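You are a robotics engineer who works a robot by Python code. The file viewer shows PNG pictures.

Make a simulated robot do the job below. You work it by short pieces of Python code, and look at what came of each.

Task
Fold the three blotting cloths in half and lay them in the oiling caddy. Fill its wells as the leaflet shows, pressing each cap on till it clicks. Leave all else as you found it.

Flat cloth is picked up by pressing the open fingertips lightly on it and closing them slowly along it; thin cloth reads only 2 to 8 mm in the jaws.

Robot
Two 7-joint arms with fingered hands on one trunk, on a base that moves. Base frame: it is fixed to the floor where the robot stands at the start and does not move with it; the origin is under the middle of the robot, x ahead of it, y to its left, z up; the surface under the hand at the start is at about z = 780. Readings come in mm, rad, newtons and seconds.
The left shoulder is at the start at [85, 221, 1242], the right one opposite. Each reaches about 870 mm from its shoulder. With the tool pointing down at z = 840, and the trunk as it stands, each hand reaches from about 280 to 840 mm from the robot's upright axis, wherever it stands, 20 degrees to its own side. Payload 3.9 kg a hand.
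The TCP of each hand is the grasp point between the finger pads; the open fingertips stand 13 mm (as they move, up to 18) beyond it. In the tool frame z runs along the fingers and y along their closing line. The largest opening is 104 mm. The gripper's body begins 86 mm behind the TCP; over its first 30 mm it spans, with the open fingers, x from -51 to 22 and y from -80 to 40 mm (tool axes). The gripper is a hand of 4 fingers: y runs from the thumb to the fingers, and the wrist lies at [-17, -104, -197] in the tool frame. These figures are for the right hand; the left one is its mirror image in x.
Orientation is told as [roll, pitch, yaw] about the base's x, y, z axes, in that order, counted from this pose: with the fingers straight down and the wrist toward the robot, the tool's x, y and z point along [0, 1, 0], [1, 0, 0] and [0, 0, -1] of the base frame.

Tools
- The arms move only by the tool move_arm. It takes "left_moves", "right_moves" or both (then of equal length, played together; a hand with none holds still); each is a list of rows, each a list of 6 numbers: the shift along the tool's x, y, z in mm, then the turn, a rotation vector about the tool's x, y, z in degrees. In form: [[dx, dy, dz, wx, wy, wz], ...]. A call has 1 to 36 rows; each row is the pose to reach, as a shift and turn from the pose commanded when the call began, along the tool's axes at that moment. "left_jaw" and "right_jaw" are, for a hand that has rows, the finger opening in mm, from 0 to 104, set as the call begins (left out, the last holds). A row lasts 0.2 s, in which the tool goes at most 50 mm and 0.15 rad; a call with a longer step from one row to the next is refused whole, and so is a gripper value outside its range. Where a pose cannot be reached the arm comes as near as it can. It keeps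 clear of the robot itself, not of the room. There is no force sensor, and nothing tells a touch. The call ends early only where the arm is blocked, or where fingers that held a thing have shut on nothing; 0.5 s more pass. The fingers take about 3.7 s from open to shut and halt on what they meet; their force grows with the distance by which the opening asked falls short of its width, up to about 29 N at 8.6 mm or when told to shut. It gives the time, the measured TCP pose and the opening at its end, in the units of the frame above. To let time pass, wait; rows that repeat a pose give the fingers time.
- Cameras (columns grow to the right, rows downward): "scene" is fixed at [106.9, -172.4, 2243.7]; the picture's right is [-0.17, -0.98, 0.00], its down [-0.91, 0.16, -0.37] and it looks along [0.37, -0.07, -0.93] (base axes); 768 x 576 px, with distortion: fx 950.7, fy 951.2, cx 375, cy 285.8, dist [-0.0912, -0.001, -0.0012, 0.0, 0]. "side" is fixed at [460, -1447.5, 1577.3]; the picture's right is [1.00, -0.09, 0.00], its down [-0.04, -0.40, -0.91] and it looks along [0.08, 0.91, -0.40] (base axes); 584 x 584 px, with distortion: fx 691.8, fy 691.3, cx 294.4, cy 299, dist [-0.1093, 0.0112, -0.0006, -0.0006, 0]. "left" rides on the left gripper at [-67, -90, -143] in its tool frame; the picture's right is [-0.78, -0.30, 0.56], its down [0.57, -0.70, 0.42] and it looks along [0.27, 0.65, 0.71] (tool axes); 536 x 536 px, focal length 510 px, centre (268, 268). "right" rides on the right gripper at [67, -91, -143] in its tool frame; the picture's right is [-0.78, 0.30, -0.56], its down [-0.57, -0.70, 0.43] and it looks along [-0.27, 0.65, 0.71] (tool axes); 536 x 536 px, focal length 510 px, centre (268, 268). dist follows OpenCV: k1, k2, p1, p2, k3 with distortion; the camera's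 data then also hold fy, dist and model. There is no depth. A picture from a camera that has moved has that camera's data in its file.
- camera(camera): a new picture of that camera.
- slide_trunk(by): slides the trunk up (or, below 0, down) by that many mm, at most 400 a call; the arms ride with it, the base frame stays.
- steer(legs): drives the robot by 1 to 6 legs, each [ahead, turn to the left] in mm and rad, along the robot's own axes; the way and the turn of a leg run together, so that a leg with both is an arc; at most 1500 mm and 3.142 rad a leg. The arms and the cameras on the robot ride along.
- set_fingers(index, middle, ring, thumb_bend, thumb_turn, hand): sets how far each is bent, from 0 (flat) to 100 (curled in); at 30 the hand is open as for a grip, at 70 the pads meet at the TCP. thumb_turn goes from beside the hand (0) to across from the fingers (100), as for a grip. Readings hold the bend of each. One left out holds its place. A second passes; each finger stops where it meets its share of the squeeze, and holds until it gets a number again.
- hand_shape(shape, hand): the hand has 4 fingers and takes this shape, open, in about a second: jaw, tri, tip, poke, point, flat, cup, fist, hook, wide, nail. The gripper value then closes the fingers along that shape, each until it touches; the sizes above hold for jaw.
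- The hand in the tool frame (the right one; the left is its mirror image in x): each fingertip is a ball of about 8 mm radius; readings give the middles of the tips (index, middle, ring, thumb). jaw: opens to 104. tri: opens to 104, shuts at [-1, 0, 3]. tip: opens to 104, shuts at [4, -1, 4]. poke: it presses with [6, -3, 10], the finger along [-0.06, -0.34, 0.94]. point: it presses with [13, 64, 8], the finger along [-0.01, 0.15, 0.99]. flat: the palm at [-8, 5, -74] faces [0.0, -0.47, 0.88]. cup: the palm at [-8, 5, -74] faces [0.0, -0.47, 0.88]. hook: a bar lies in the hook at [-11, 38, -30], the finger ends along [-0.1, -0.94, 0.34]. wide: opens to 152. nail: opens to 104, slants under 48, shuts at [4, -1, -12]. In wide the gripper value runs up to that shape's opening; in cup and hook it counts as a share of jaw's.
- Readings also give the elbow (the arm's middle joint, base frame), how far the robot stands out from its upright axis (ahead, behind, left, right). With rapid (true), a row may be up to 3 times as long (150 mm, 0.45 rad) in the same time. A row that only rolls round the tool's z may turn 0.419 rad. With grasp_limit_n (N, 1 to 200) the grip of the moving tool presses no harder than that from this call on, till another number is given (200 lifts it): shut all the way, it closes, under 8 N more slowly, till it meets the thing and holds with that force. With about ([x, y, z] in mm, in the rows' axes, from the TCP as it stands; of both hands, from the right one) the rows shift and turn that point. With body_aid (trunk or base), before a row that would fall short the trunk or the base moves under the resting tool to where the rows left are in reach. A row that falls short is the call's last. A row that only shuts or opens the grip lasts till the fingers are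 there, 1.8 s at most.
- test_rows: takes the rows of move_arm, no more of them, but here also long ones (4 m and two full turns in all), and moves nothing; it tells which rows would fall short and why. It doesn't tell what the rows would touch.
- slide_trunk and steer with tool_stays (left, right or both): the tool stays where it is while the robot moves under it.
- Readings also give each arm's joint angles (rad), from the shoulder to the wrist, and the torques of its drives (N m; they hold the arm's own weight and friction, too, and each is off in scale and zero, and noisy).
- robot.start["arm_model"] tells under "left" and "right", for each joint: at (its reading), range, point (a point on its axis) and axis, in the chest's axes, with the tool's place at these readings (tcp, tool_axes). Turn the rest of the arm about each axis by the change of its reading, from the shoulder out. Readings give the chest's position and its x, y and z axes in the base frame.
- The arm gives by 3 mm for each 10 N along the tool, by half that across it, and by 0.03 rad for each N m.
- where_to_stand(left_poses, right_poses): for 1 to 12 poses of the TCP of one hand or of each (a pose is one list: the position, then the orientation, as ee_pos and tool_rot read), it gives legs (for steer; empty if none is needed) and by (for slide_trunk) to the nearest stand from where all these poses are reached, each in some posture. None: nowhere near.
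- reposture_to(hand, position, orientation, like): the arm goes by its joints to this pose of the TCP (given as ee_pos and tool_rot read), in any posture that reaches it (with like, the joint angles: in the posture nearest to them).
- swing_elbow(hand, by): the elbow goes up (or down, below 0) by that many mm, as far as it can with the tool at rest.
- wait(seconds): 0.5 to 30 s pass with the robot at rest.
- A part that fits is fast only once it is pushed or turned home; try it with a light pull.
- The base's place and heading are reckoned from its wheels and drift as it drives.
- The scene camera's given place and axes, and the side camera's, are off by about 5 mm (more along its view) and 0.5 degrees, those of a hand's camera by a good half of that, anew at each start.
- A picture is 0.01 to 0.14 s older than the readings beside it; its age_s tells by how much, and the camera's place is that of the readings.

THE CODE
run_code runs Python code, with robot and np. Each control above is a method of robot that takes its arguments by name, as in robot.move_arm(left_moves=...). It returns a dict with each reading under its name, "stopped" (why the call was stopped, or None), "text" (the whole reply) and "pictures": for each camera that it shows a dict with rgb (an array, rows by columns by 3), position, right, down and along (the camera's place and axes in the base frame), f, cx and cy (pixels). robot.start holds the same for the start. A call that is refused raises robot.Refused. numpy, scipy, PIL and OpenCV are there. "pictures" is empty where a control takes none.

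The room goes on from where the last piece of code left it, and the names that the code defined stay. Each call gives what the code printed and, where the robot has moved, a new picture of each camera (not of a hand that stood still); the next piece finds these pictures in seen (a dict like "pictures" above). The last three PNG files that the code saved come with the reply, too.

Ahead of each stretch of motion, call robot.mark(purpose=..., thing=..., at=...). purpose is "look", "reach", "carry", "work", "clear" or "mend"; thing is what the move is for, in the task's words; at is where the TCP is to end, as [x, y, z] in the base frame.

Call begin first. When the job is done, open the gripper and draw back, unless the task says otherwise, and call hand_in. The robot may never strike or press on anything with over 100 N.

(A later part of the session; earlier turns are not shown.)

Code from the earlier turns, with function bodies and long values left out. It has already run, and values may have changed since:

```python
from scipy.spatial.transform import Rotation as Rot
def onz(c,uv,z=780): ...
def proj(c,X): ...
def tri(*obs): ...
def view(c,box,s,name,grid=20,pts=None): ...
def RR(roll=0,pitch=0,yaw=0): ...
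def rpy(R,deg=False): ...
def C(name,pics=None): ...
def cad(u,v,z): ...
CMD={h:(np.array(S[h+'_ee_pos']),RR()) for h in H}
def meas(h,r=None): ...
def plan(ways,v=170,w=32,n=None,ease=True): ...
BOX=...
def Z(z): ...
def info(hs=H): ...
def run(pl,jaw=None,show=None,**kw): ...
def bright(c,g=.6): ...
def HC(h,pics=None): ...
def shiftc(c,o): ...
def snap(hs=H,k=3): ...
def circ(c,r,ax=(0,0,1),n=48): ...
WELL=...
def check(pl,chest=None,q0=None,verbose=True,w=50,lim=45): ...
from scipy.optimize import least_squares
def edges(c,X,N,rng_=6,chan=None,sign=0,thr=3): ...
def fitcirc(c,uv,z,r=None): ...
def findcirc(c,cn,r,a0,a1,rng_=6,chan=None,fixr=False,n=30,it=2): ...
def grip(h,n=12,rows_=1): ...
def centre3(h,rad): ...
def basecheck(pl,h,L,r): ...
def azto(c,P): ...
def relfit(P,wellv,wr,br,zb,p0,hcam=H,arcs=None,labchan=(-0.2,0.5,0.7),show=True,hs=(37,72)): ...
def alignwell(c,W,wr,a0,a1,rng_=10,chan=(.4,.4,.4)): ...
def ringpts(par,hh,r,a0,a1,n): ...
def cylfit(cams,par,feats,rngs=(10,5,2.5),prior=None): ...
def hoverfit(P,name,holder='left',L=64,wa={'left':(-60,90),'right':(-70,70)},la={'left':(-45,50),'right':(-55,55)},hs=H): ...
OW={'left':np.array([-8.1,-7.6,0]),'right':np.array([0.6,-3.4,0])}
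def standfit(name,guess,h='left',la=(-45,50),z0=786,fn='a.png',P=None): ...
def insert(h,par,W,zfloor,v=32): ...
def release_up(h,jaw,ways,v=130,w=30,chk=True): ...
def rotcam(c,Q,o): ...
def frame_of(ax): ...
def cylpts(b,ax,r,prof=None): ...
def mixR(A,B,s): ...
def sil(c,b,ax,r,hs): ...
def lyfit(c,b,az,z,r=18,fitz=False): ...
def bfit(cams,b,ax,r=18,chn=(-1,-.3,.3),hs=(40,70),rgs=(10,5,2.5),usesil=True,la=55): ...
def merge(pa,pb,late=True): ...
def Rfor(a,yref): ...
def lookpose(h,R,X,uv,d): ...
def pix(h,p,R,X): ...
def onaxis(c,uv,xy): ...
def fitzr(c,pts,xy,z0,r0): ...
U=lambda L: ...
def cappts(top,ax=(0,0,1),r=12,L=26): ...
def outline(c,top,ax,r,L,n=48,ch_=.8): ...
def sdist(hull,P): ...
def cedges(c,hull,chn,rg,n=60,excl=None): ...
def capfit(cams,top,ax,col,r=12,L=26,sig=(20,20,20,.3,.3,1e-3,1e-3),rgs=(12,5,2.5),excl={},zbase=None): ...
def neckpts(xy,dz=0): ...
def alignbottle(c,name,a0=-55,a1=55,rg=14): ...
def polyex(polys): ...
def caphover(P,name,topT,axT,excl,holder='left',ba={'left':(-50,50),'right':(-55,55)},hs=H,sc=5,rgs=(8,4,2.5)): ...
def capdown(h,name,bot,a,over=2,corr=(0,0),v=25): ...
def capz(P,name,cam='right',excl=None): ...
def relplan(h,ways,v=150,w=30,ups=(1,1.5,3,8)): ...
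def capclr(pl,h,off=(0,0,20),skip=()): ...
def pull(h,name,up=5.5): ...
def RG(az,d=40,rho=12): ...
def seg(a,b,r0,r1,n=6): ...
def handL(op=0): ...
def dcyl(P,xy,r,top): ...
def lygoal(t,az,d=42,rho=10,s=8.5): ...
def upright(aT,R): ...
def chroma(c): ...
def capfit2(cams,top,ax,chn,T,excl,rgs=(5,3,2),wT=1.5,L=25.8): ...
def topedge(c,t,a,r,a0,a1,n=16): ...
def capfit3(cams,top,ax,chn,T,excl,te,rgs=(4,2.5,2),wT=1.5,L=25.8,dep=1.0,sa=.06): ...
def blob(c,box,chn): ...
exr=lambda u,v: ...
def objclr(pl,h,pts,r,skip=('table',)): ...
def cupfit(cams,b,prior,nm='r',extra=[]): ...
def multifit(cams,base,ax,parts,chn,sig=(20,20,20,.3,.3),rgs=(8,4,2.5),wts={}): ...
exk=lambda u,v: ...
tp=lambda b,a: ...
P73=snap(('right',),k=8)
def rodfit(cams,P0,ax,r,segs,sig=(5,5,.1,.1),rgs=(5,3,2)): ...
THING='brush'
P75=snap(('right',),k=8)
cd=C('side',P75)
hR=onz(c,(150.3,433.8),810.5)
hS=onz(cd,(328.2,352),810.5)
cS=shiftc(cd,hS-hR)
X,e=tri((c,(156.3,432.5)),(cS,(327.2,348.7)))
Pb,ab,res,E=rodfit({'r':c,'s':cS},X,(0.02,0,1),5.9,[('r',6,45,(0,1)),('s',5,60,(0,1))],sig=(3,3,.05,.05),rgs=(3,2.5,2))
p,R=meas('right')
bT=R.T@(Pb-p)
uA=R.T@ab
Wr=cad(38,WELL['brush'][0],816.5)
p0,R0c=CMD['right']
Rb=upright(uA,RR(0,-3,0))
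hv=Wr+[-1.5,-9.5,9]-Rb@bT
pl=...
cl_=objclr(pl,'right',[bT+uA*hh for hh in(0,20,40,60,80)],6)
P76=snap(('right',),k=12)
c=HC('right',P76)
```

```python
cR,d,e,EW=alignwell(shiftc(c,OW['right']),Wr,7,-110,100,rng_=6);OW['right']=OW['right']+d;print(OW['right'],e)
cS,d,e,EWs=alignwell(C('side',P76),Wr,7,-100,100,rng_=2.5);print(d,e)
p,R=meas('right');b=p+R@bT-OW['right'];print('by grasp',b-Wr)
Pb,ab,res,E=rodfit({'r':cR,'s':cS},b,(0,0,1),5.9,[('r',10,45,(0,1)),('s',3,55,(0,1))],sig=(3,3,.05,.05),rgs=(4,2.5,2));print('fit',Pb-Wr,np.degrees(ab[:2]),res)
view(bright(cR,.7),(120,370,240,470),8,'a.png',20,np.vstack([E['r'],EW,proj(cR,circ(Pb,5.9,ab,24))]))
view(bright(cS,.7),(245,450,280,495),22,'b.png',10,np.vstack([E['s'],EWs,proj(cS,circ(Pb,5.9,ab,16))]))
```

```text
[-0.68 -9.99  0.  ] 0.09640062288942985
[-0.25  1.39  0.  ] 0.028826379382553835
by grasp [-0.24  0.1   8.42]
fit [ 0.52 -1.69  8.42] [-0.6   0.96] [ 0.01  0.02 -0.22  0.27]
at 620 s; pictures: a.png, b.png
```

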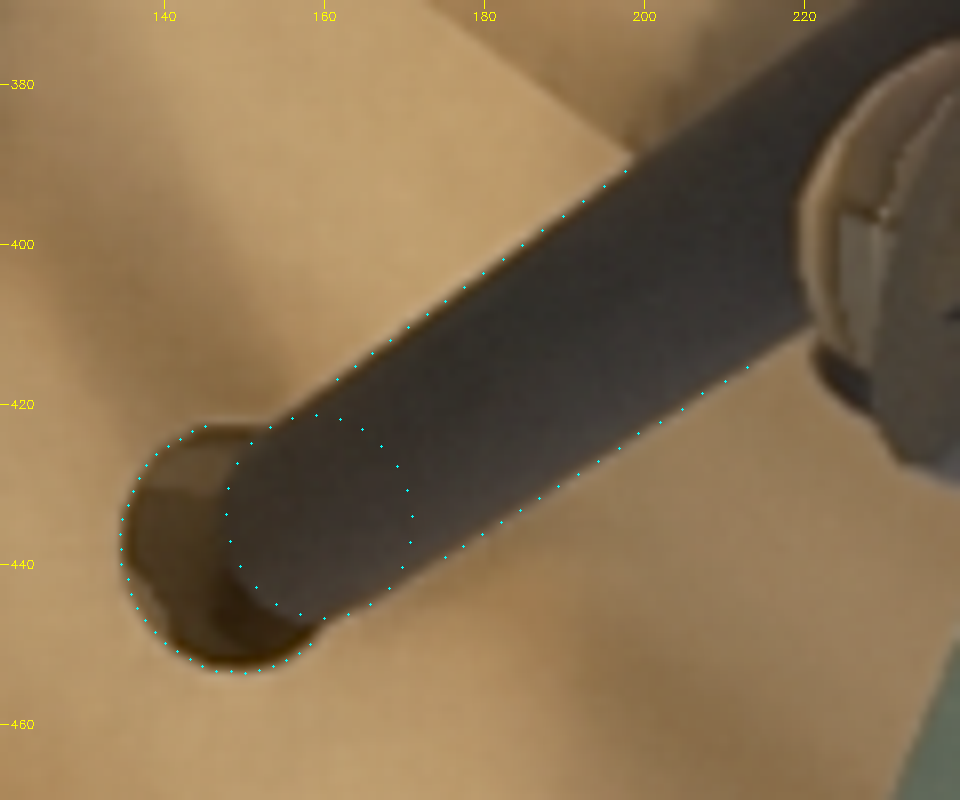

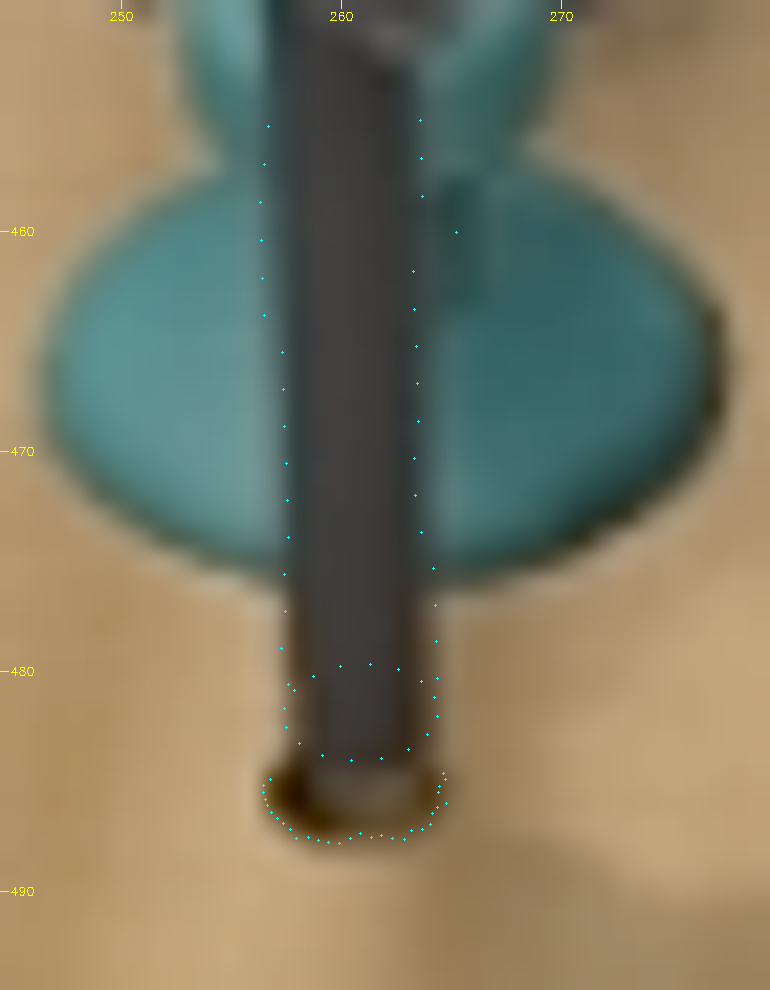

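```python
par=np.r_[Pb,ab[:2]/ab[2]]
e=insert('right',par,Wr,879.5,v=26);print(e)
P77=snap(('right',),k=6);c=HC('right',P77)
view(bright(c,.7),(80,300,340,520),4,'a.png',20)
view(bright(C('side',P77),.7),(235,420,295,500),13,'b.png',10)
```

```text
t=622.5 right [ 488.6 -521.7  888. ] [ 1.6  -5.5  -0.23] w 3.7 err [ 0.6  -0.46  8.5 ] 0.62 elb [36.2, -506.2, 1184.9]
right [[7.8, 10.0, 4.2], [-11.3, 5.6, 3.7], [-30.2, -3.9, -63.8], [1.5, -9.1, 1.7]] [69.0, 71.0, 100.0, 68.0, 100.0] tq [9.31, 6.74, 4.18, 1.64, 0.02, -0.36, 0.08]
8.5
at 623 s; pictures: scene, right, side, a.png, b.png
```

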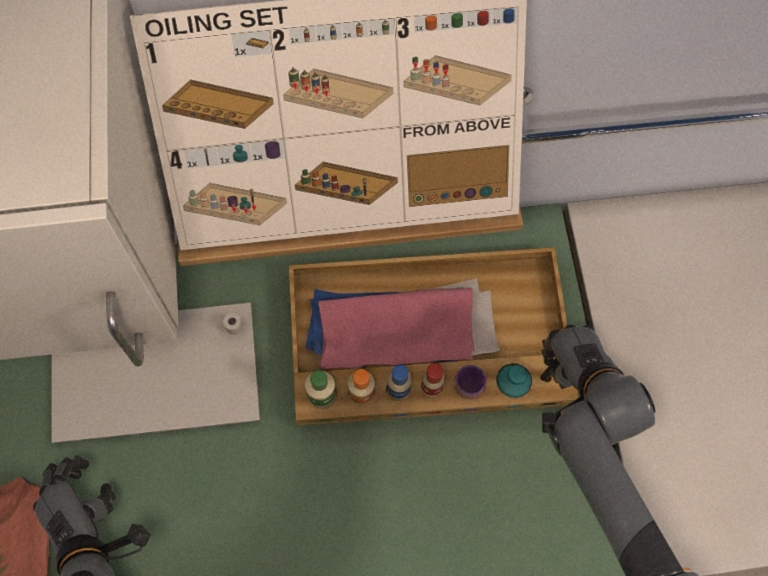

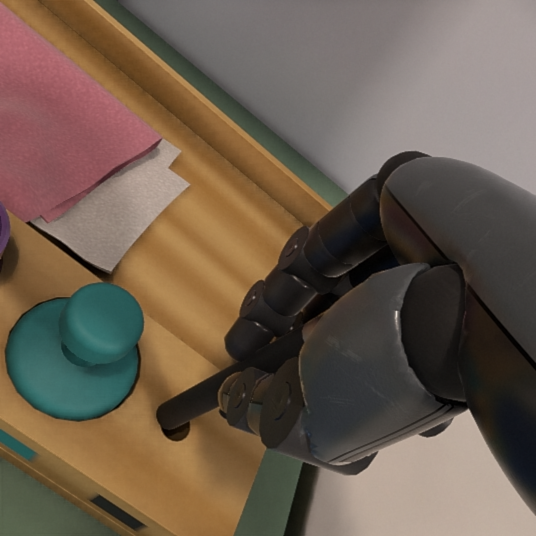

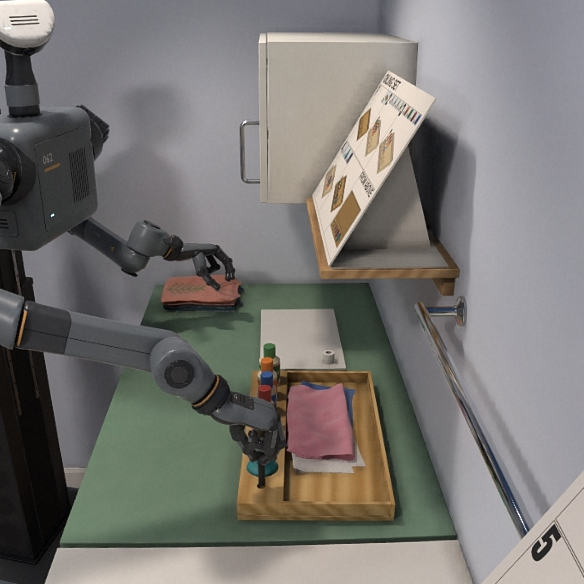

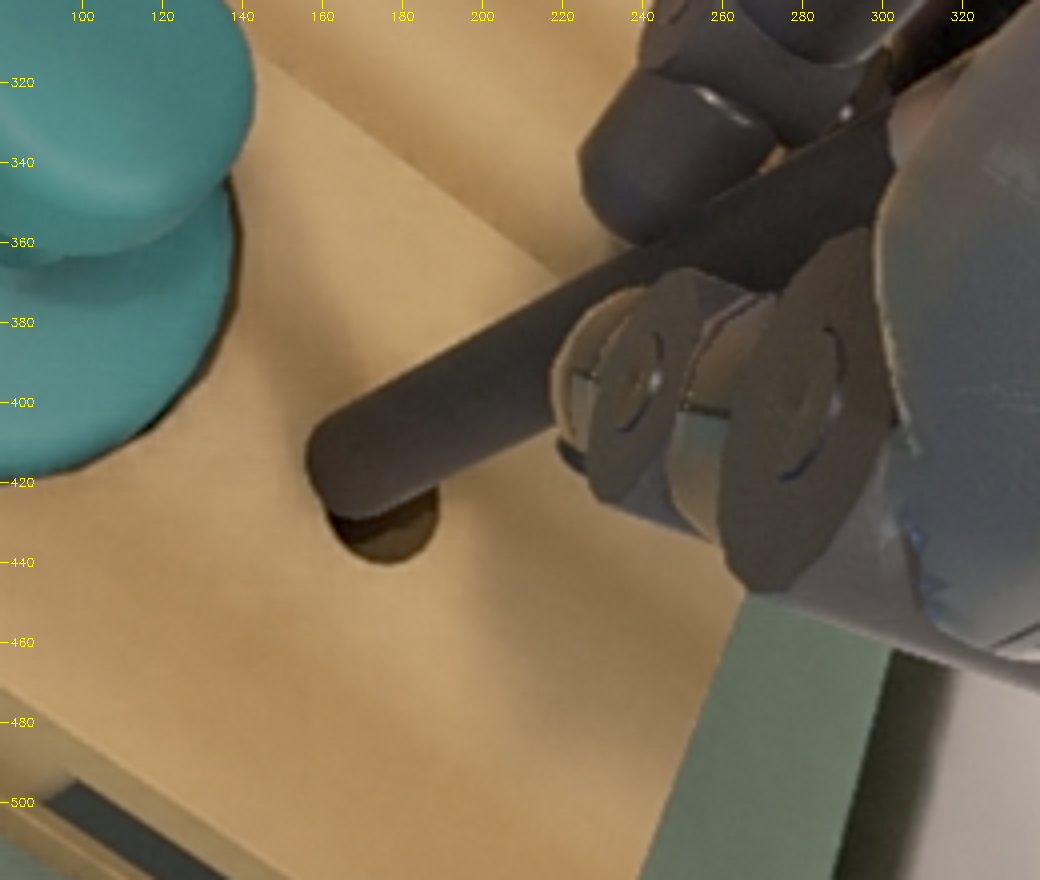

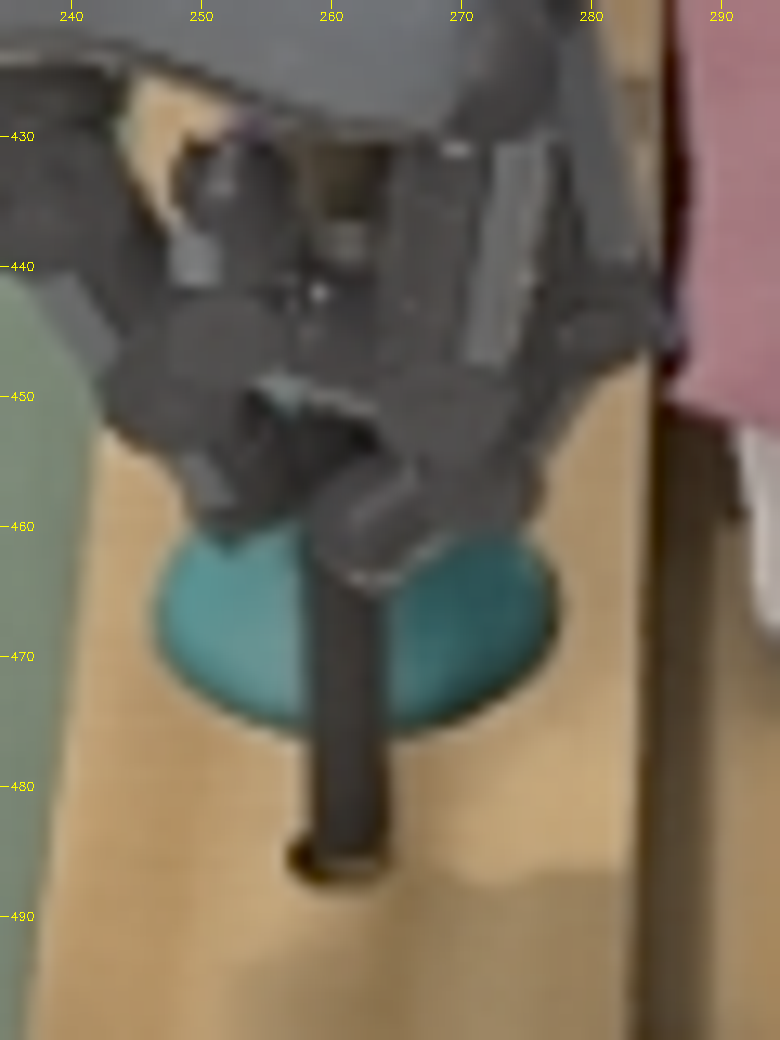

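```python
cR,d,e,EW=alignwell(shiftc(c,OW['right']),Wr,7,-30,150,rng_=6);print('well shift vs hover',d,e)
print('end on the rim',onz(shiftc(c,OW['right']+d),(168,416),816.5)-Wr)
p,R=CMD['right']
robot.mark(purpose='mend',thing='brush',at=[float(p[0]),float(p[1]),893.5])
r=run({'right':[(np.r_[p[:2],z],R) for z in(884,888,891,893.5)]});info(['right'])
P78=snap(('right',),k=12);c=HC('right',P78)
view(bright(c,.7),(80,300,340,520),4,'a.png',20)
view(bright(C('side',P78),.7),(235,420,295,500),13,'b.png',10)
```

```text
well shift vs hover [-0.37 -0.08  0.  ] 0.05828101512951189
end on the rim [1.94 4.65 0.  ]
t=623.6 right [ 487.4 -521.3  893.3] [ 1.78 -4.87 -0.23] w 3.4 err [-0.6  -0.06 -0.2 ] 0.09 elb [34.0, -508.1, 1189.1]
right [[8.5, 11.1, 3.8], [-10.7, 5.9, 3.8], [-30.2, -3.9, -63.8], [1.8, -9.9, 2.3]] [68.0, 70.0, 100.0, 68.0, 100.0] tq [19.27, 9.8, 10.23, 2.44, -0.54, 0.49, 0.16]
at 624 s; pictures: scene, right, side, a.png, b.png
```

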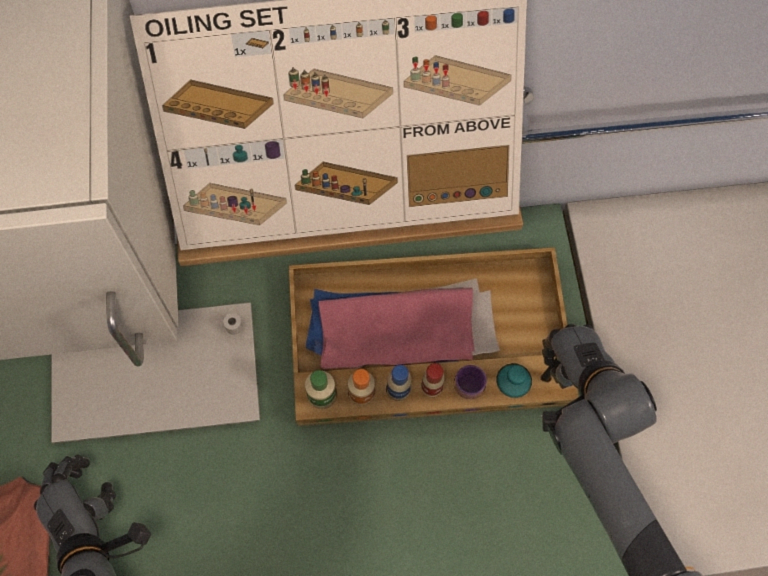

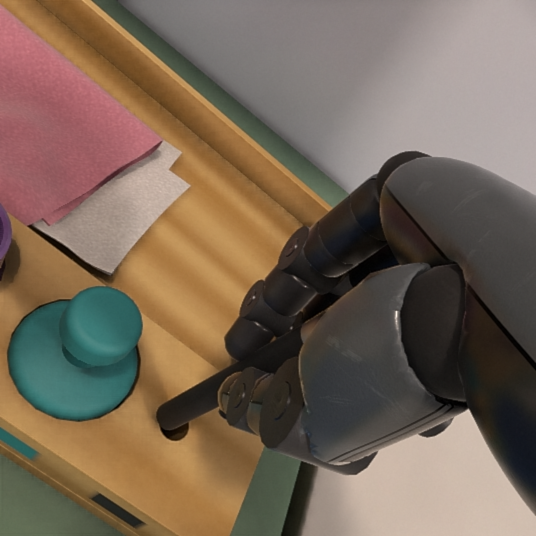

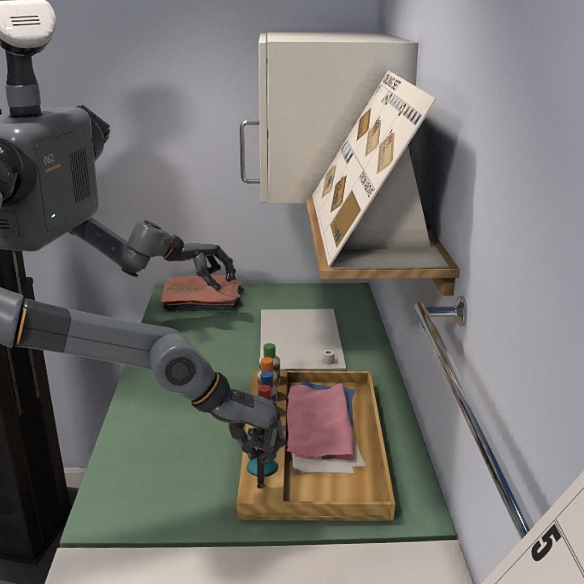

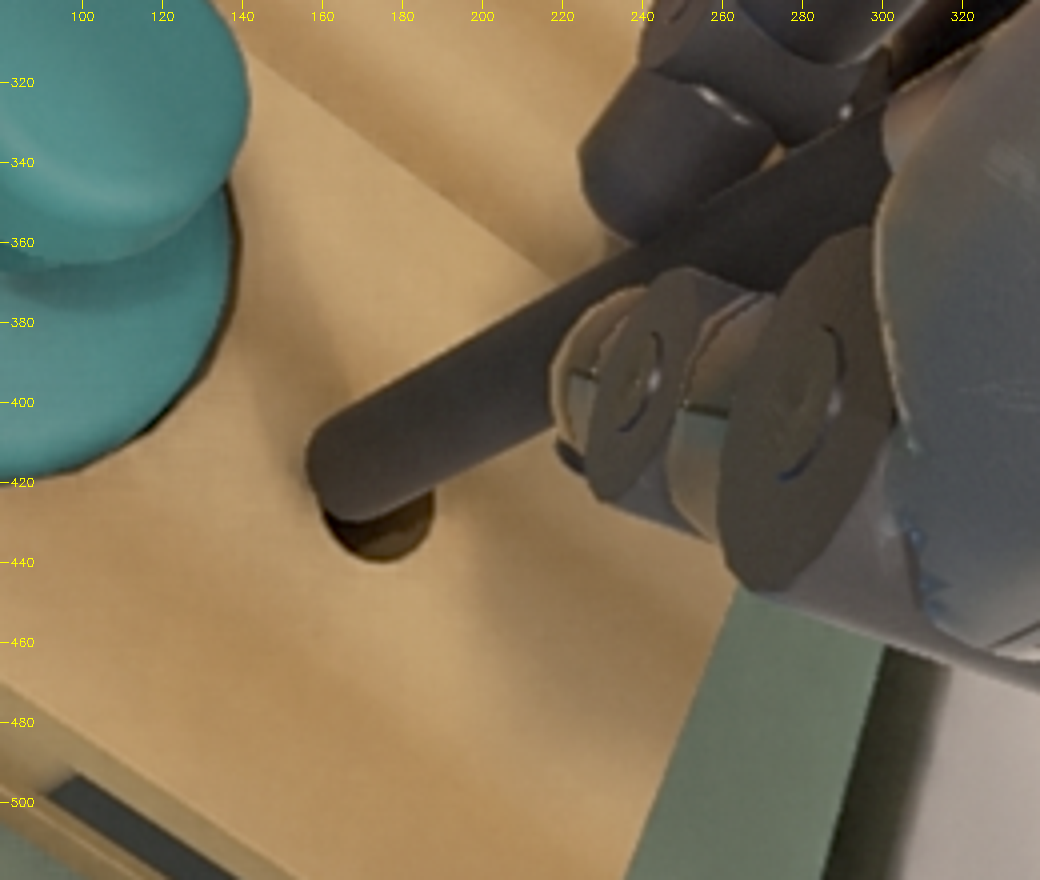

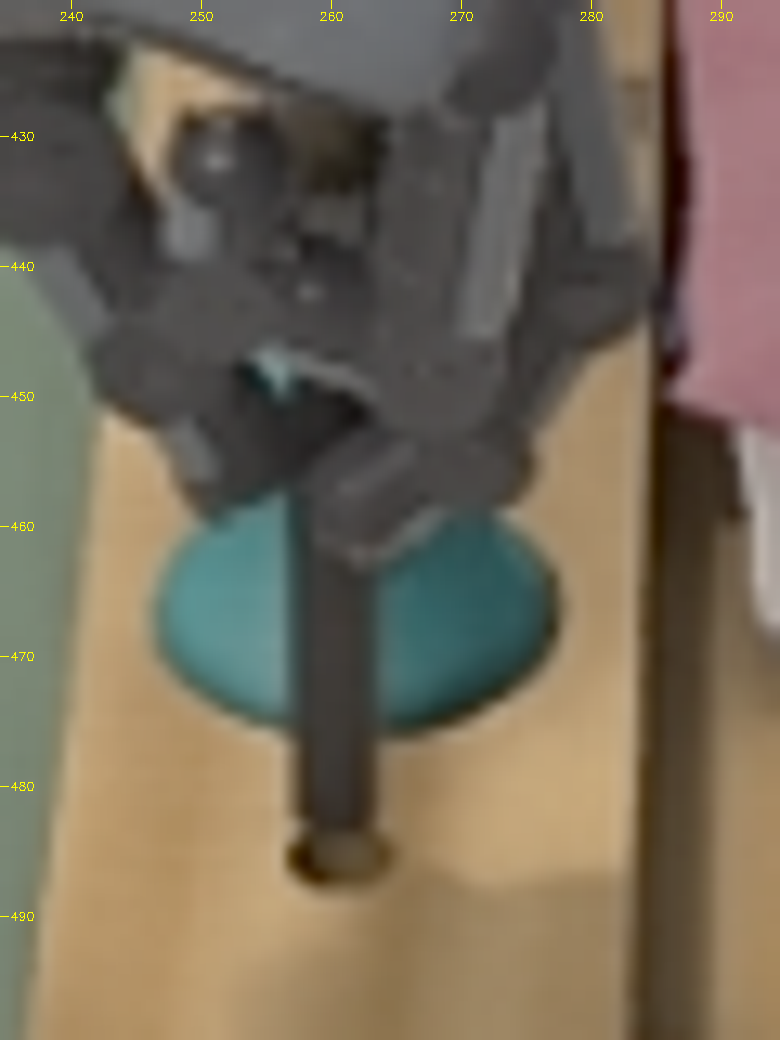

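```python
def brushfit(P,guess,z_hi=35,wa=(-30,150)):
    global cR,cS
    c=HC('right',P)
    cR,d,e,EW=alignwell(shiftc(c,OW['right']),Wr,7,*wa,rng_=5);OW['right']=OW['right']+d
    cS,d2,e,EWs=alignwell(C('side',P73),Wr,7,-180,170,rng_=2.5);cS=dict(cS);cS['rgb']=C('side',P)['rgb']
    b=np.array(guess,float);ab=np.array([0,0,1.])
    for it in range(3):
        b,ab,res,E=rodfit({'r':cR,'s':cS},b,ab,5.9,[('r',8,z_hi,(0,1)),('s',3,35,(0,1))],sig=(3,3,.08,.08),rgs=(4,2.5,2))
        a_=azto(cR,b);th=np.r_[b,ab[:2]/ab[2]]
        Ee=edges(cR,ringpts(th,0,5.9,a_-75,a_-5,12),ringpts(th,0,7,a_-75,a_-5,12),4,(.33,.33,.33))
        o=least_squares(lambda s:np.array([np.min(np.linalg.norm(proj(cR,ringpts(th,s[0],5.9,a_-100,a_+40,200))-e_[:2],axis=1)) for e_ in Ee]),[0.],diff_step=None,x_scale=1,jac='3-point',method='trf')
        ss=np.linspace(-5,5,51);cost=[np.median([np.min(np.linalg.norm(proj(cR,ringpts(th,s,5.9,a_-100,a_+40,120))-e_[:2],axis=1)) for e_ in Ee]) for s in ss]
        b=b+ab*ss[int(np.argmin(cost))]
    print('OW',OW['right'].round(1),'side shift',d2.round(1),'end-well',(b-Wr).round(2),'tilt',np.degrees(ab[:2]).round(1),res)
    u,v=proj(cR,Wr)[0].astype(int)
    view(bright(cR,.7),(u-40,v-60,u+80,v+40),8,'a.png',20,np.vstack([E['r'],EW,proj(cR,circ(b,5.9,ab,24))]))
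    view(bright(cS,.7),(245,455,280,495),22,'b.png',10,np.vstack([E['s'],proj(cS,circ(b,5.9,ab,16)),proj(cS,circ(Wr,7,n=20))]))
    return b,ab
b,ab=brushfit(P78,Wr+[-.5,4.5,4],z_hi=28)
```

```text
OW [ -0.5 -10.5   0. ] side shift [-0.3  0.9  0. ] end-well [-0.71  6.3   5.99] tilt [ 0.9 -6.1] [-0.04  0.03 -0.05 -0.01]
at 624 s; pictures: a.png, b.png
```

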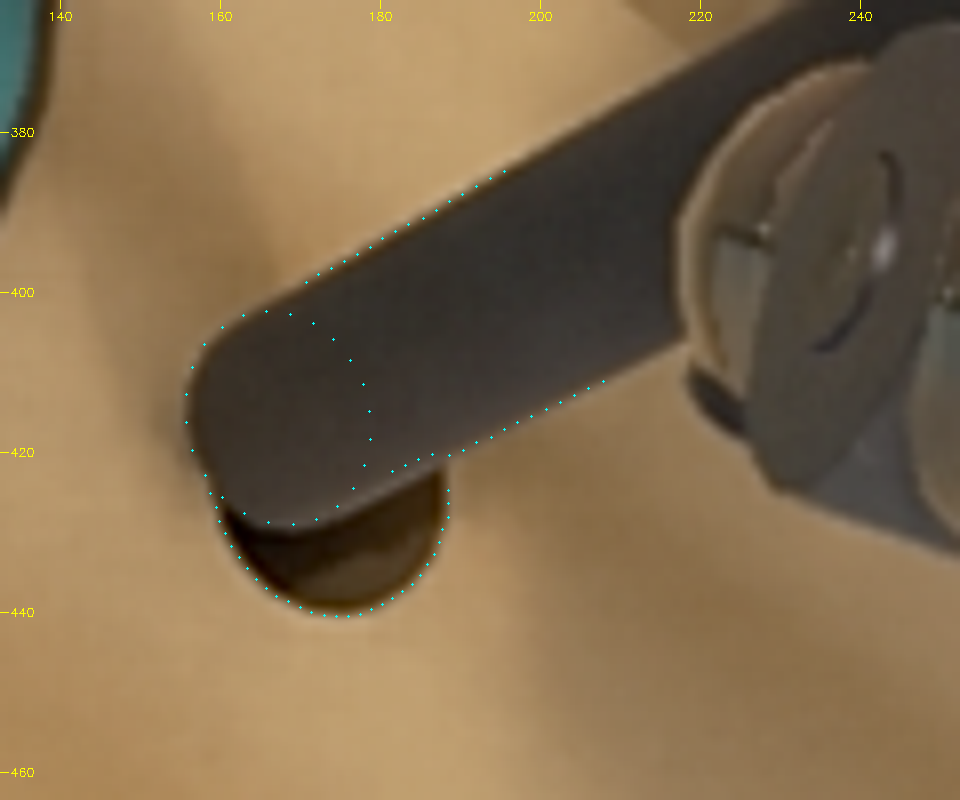

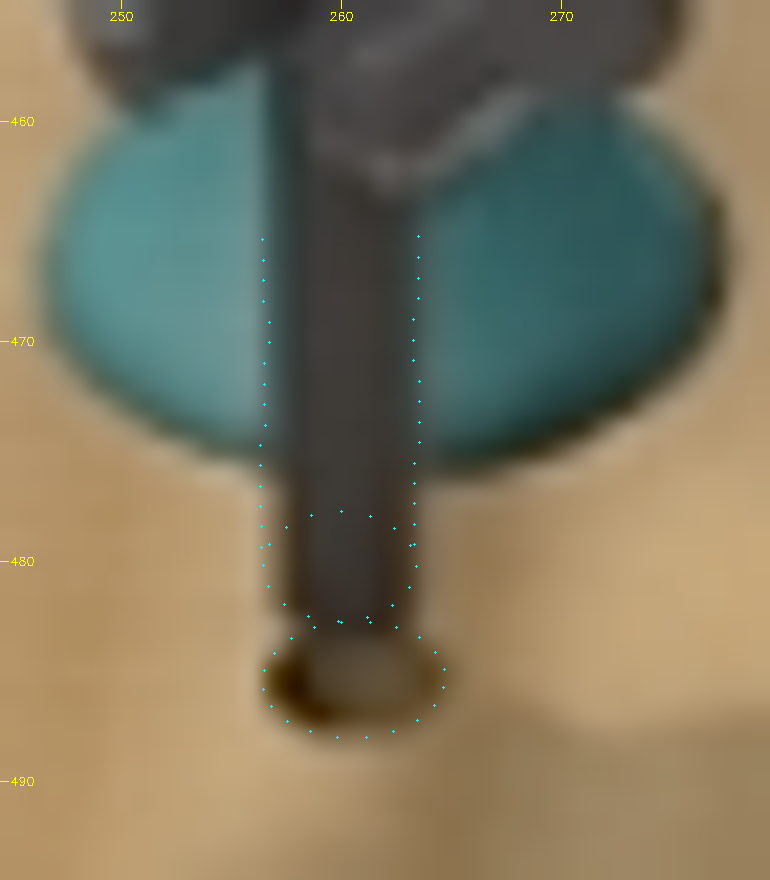

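```python
def recentre(h,b,ab,W,zend,rot=1.0):
    p,R=CMD[h];bt=b+OW[h]+(p-meas(h)[0])
    Q=Rot.from_rotvec(np.cross(ab,[0,0,1.])*rot).as_matrix()
    d=W+Z(zend)-b;return bt+Q@(p-bt)+d,Q@R
b2=Wr+[-.5,5.9,5.3]
p1,R1=recentre('right',b2,ab,Wr,2.5)
robot.mark(purpose='mend',thing='brush',at=[float(x) for x in p1])
r=run(plan({'right':[(p1,R1)]},v=10,w=8));info(['right'])
P79=snap(('right',),k=12)
b,ab=brushfit(P79,Wr+[0,0,2.5],z_hi=28,wa=(-80,80))
```

```text
t=625.1 right [ 486.5 -520.   890.4] [-4.41 -5.73  0.29] w 2.2 err [-0.93 -0.52 -0.3 ] 0.14 elb [26.2, -504.1, 1176.0]
right [[8.5, 11.1, 3.8], [-10.7, 5.9, 3.8], [-30.2, -3.9, -63.8], [-0.3, -10.0, 3.2]] [68.0, 70.0, 100.0, 69.0, 100.0] tq [18.74, 9.05, 9.75, 2.76, -0.74, 0.48, 0.16]
OW [ -1.2 -11.6   0. ] side shift [-0.3  0.9  0. ] end-well [ 0.78  0.34 -2.1 ] tilt [0.3 0.1] [-0.02 -0.02  0.03  0.04]
at 625 s; pictures: scene, right, side, a.png, b.png
```

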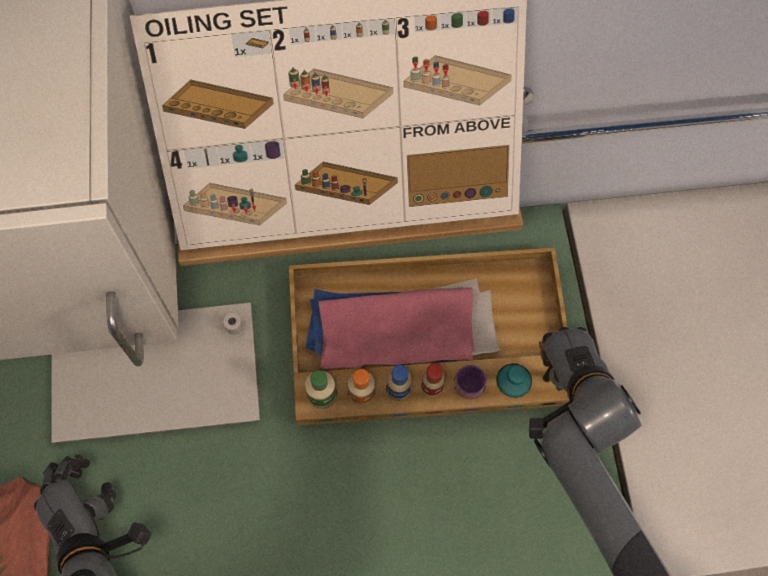

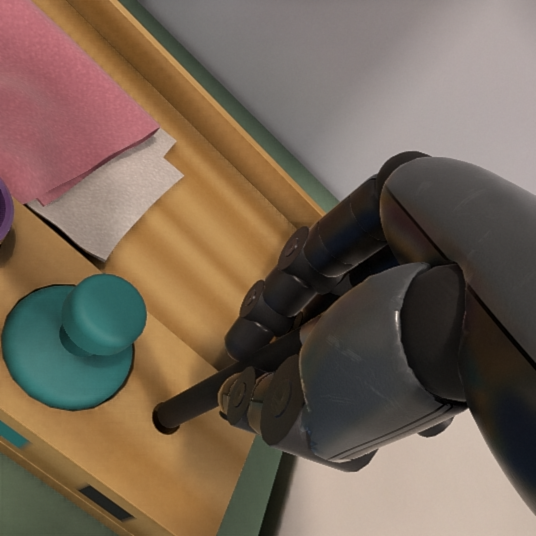

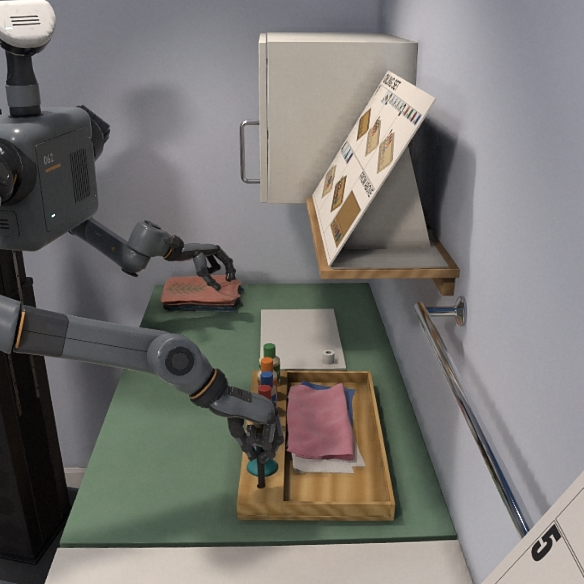

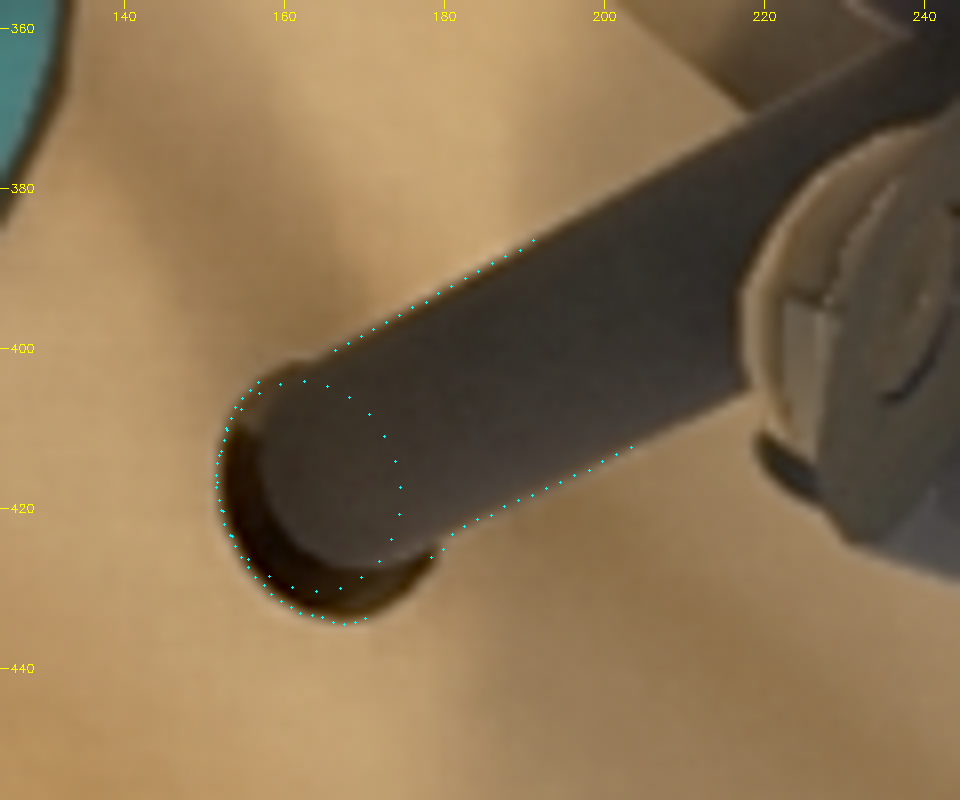

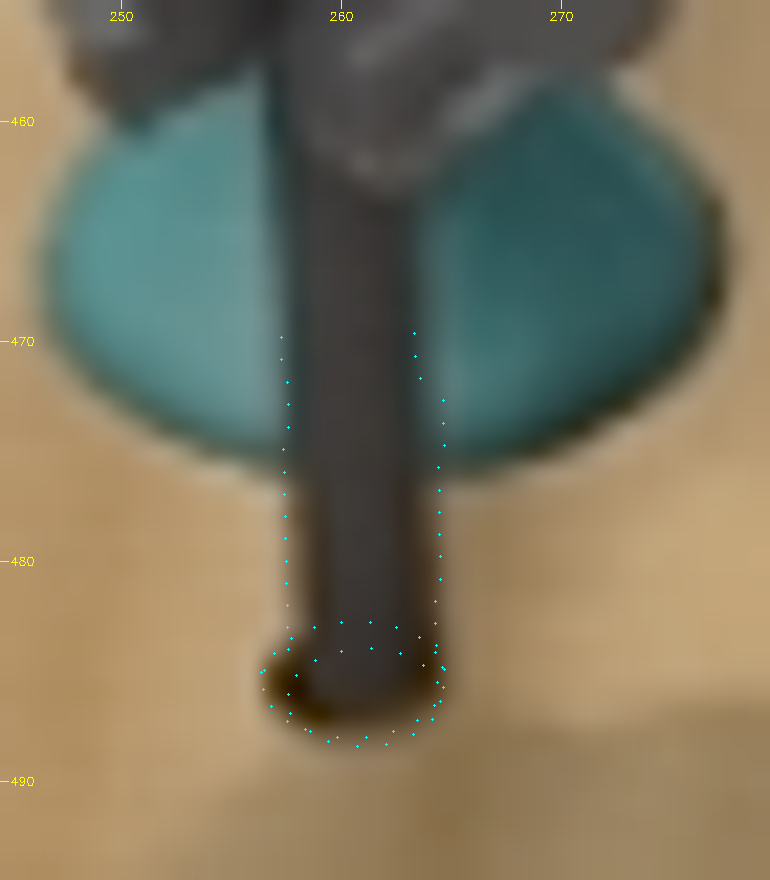

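```python
p,R=CMD['right'];d=np.array([-1.1,-.55,0])
robot.mark(purpose='carry',thing='brush',at=[float(x) for x in p+d-Z(27)])
r=run({'right':[(p+d,R),(p+d-Z(2),R),(p+d-Z(4),R),(p+d-Z(6),R)]});info(['right'])
P80=snap(('right',),k=6);c=HC('right',P80)
view(bright(c,.7),(120,300,340,470),4.5,'a.png',20)
```

```text
t=626.1 right [ 486.1 -520.1  885.2] [-4.3  -5.79  0.29] w 2.2 err [-0.23 -0.07  0.5 ] 0.19 elb [26.9, -503.0, 1173.0]
right [[8.5, 11.1, 3.8], [-10.7, 5.9, 3.8], [-30.2, -3.9, -63.8], [-0.3, -10.0, 3.2]] [68.0, 70.0, 100.0, 69.0, 100.0] tq [17.45, 9.27, 9.65, 2.49, -0.75, 0.52, 0.11]
at 626 s; pictures: scene, right, side, a.png
```

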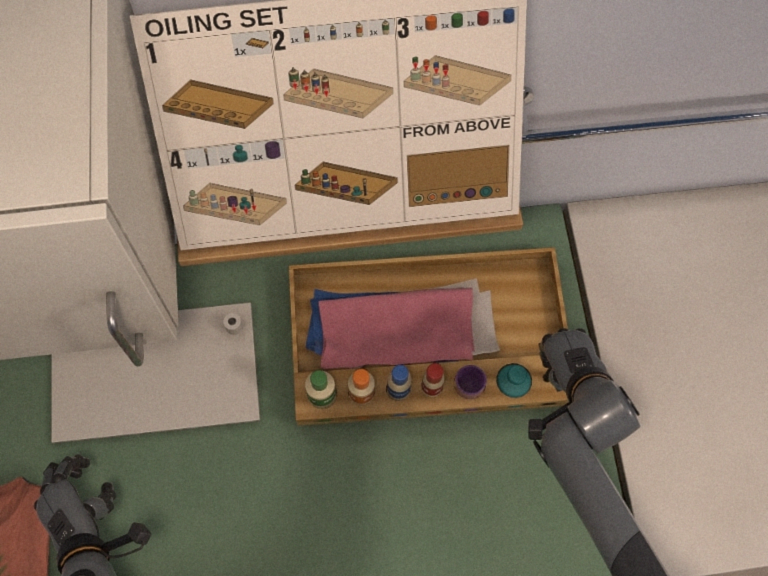

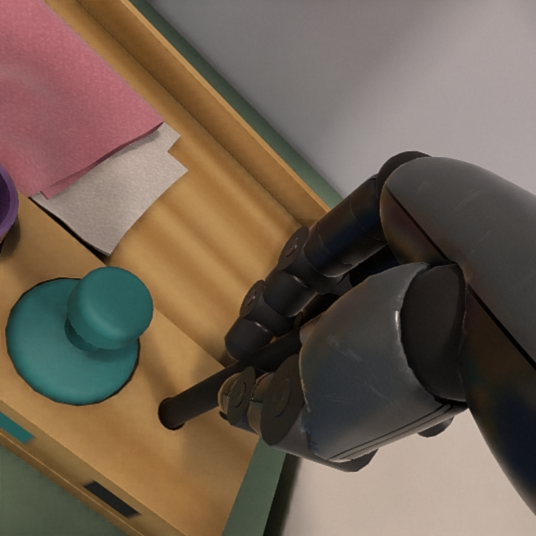

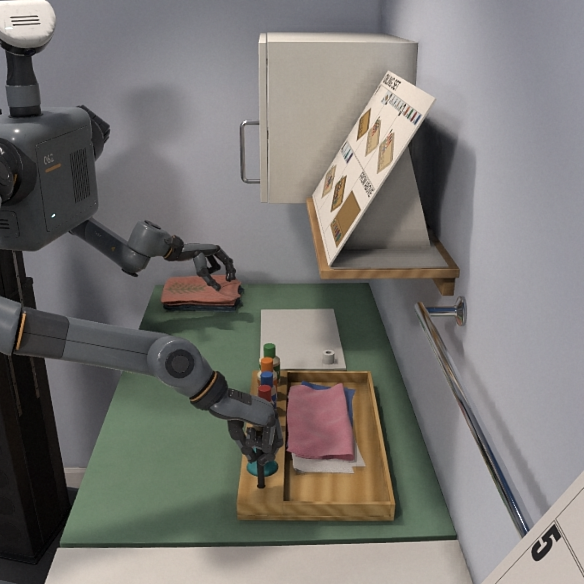

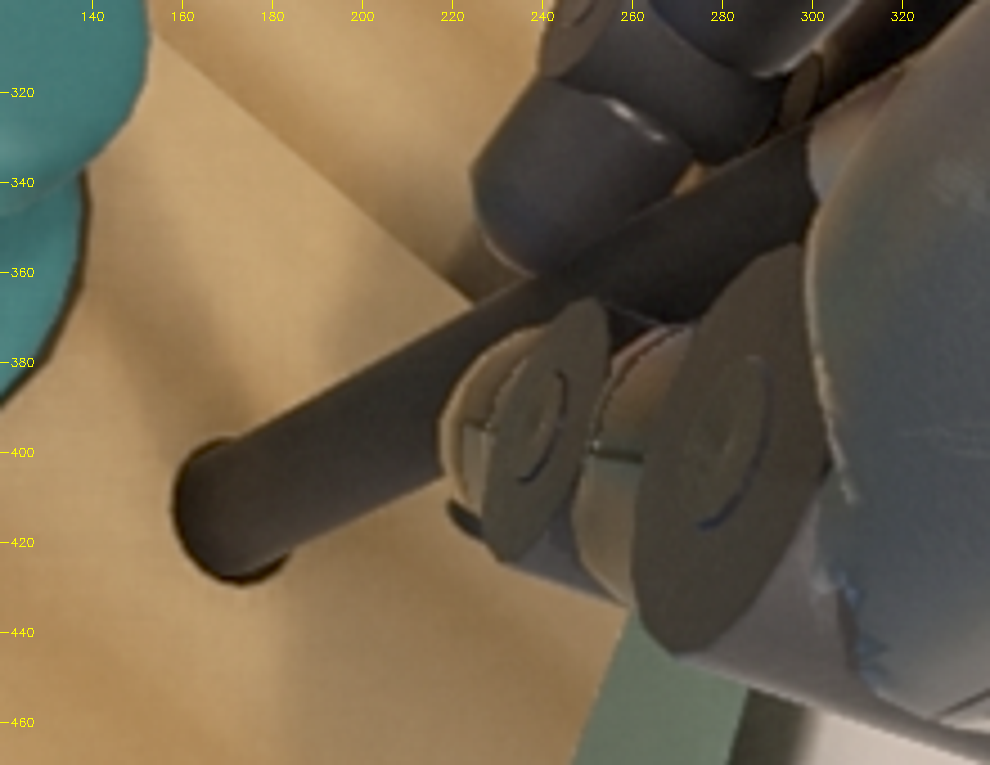

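```python
p,R=CMD['right']
pl=plan({'right':[(np.r_[p[:2],862.0],R)]},v=22,w=8);check(pl,w=10)
r=run(pl);info(['right'])
P81=snap(('right',),k=6);c=HC('right',P81)
view(bright(c,.7),(120,280,340,470),4.5,'a.png',20)
```

```text
right N 8 ikerr 0.0 jm 0.86 q [0.37, 1.11, -0.79, 1.6, 0.74, -0.5, 0.41] elb [  31. -497. 1161.] ezmax 1172 {'caddy': (32, 7, 11), 'w_teal': (18, 6, 9)}
arm-arm (328, 0)
t=627.8 right [ 486.5 -520.1  863.2] [-4.3  -5.9   0.29] w 2.2 err [ 0.17 -0.07  1.2 ] 0.25 elb [31.0, -497.9, 1164.0]
right [[8.5, 11.1, 3.8], [-10.7, 5.9, 3.8], [-30.2, -3.9, -63.8], [0.3, -8.4, 2.3]] [68.0, 70.0, 100.0, 69.0, 100.0] tq [15.62, 8.48, 8.57, 2.35, -0.6, 0.42, 0.07]
at 628 s; pictures: scene, right, side, a.png
```

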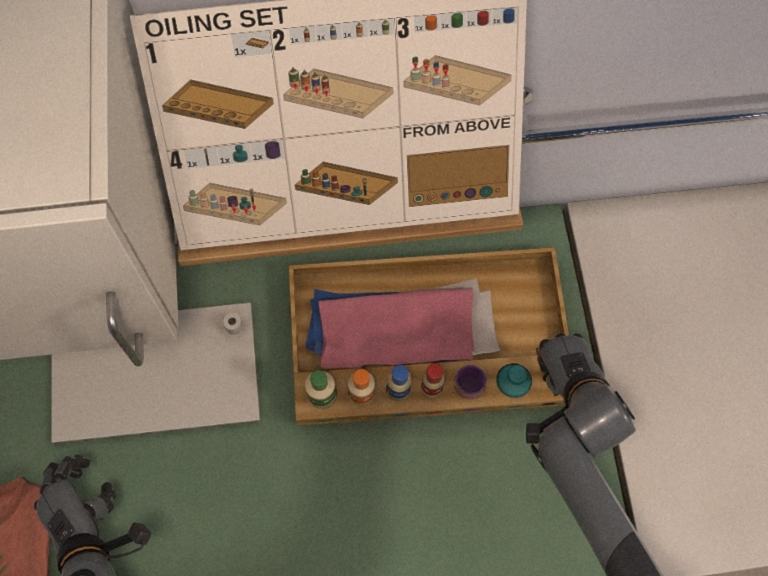

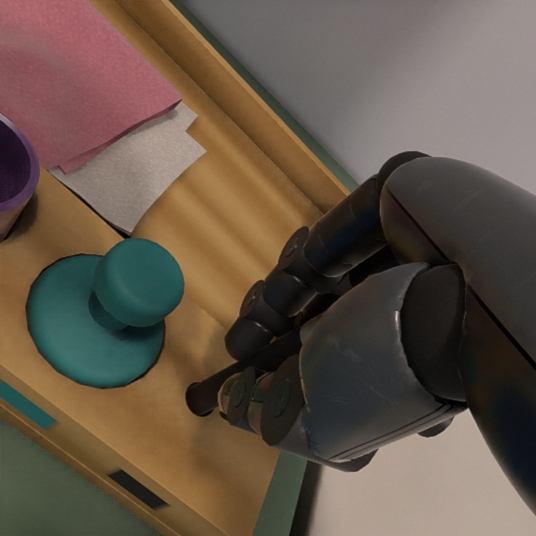

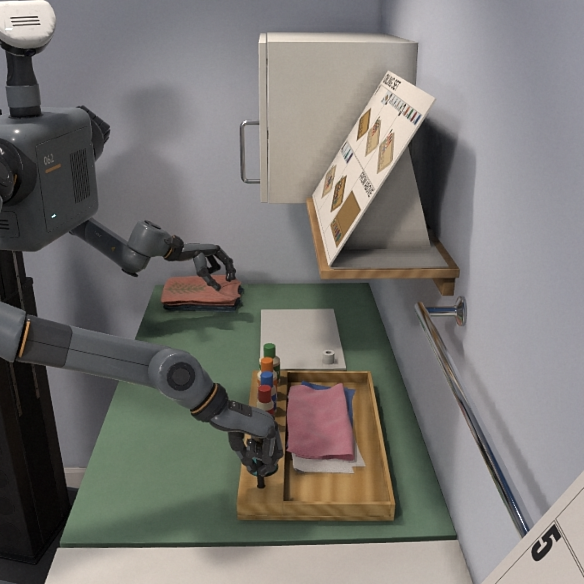

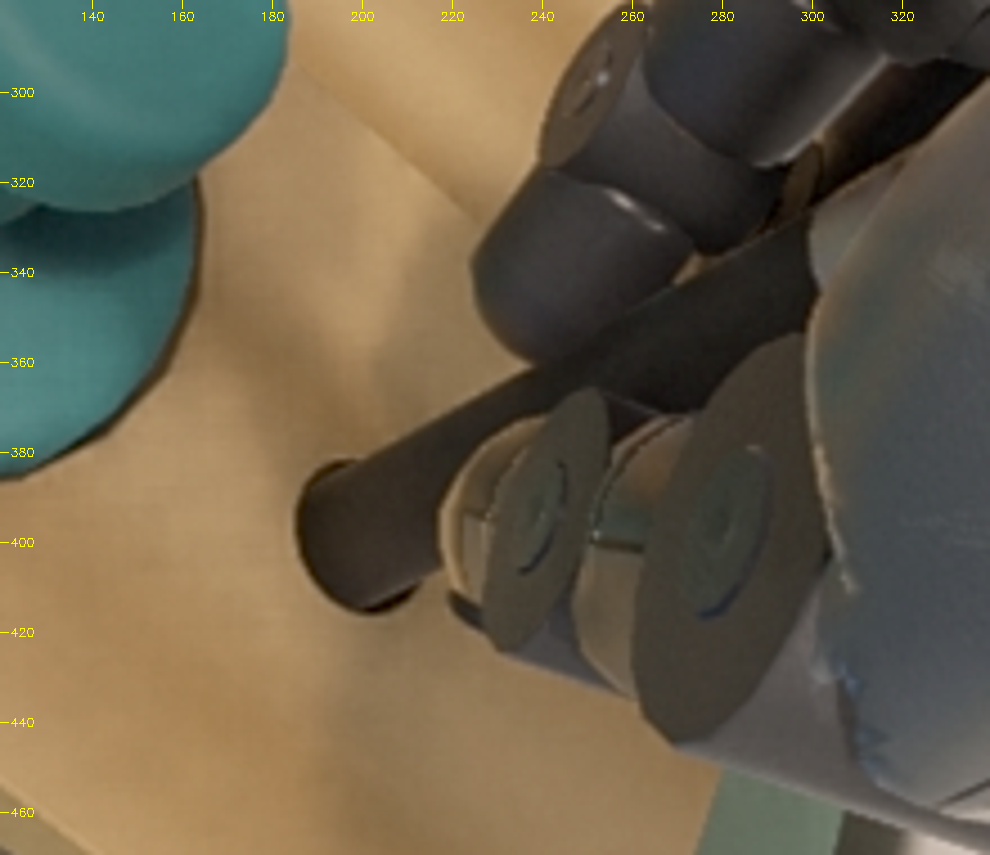

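```python
p0,R0c=CMD['right'];pE=np.array([410,-570,985.]);RE=RR(25,-10,10)
pl=relplan('right',[(p0+[0,-6,35],R0c),(p0+[-8,-35,88],mixR(R0c,RE,.15)),(pE,RE)],v=130,w=28,ups=(1.2,1.5,2,3,6,12))
check(pl,w=52)
robot.mark(purpose='clear',thing='brush',at=[float(x) for x in pE])
r=run(pl,jaw=54)
P82=snap(k=10)
view(bright(C('scene',P82),.85),(275,235,595,435),3.6,'a.png',20)
view(bright(C('side',P82),.8),(220,325,410,530),5.4,'b.png',20)
view(bright(HC('right',P82),.75),(0,0,400,536),2,'c.png',0)
```

```text
right N 15 ikerr 0.3 jm 0.58 q [0.35, 1.36, -0.44, 1.36, 2.28, -0.99, -0.71] elb [   4. -521. 1231.] ezmax 1245 {'caddy': (34, 0, 11), 'w_teal': (21, 0, 9)}
arm-arm (327, 7)
t=631.4 right [ 409.2 -569.7  984.5] [24.81 -9.97 10.08] w 53.9 err [-0.8  0.3 -0.5] 0.2 elb [1.9, -521.0, 1229.1]
at 631 s; pictures: scene, right, side, a.png, b.png, c.png
```

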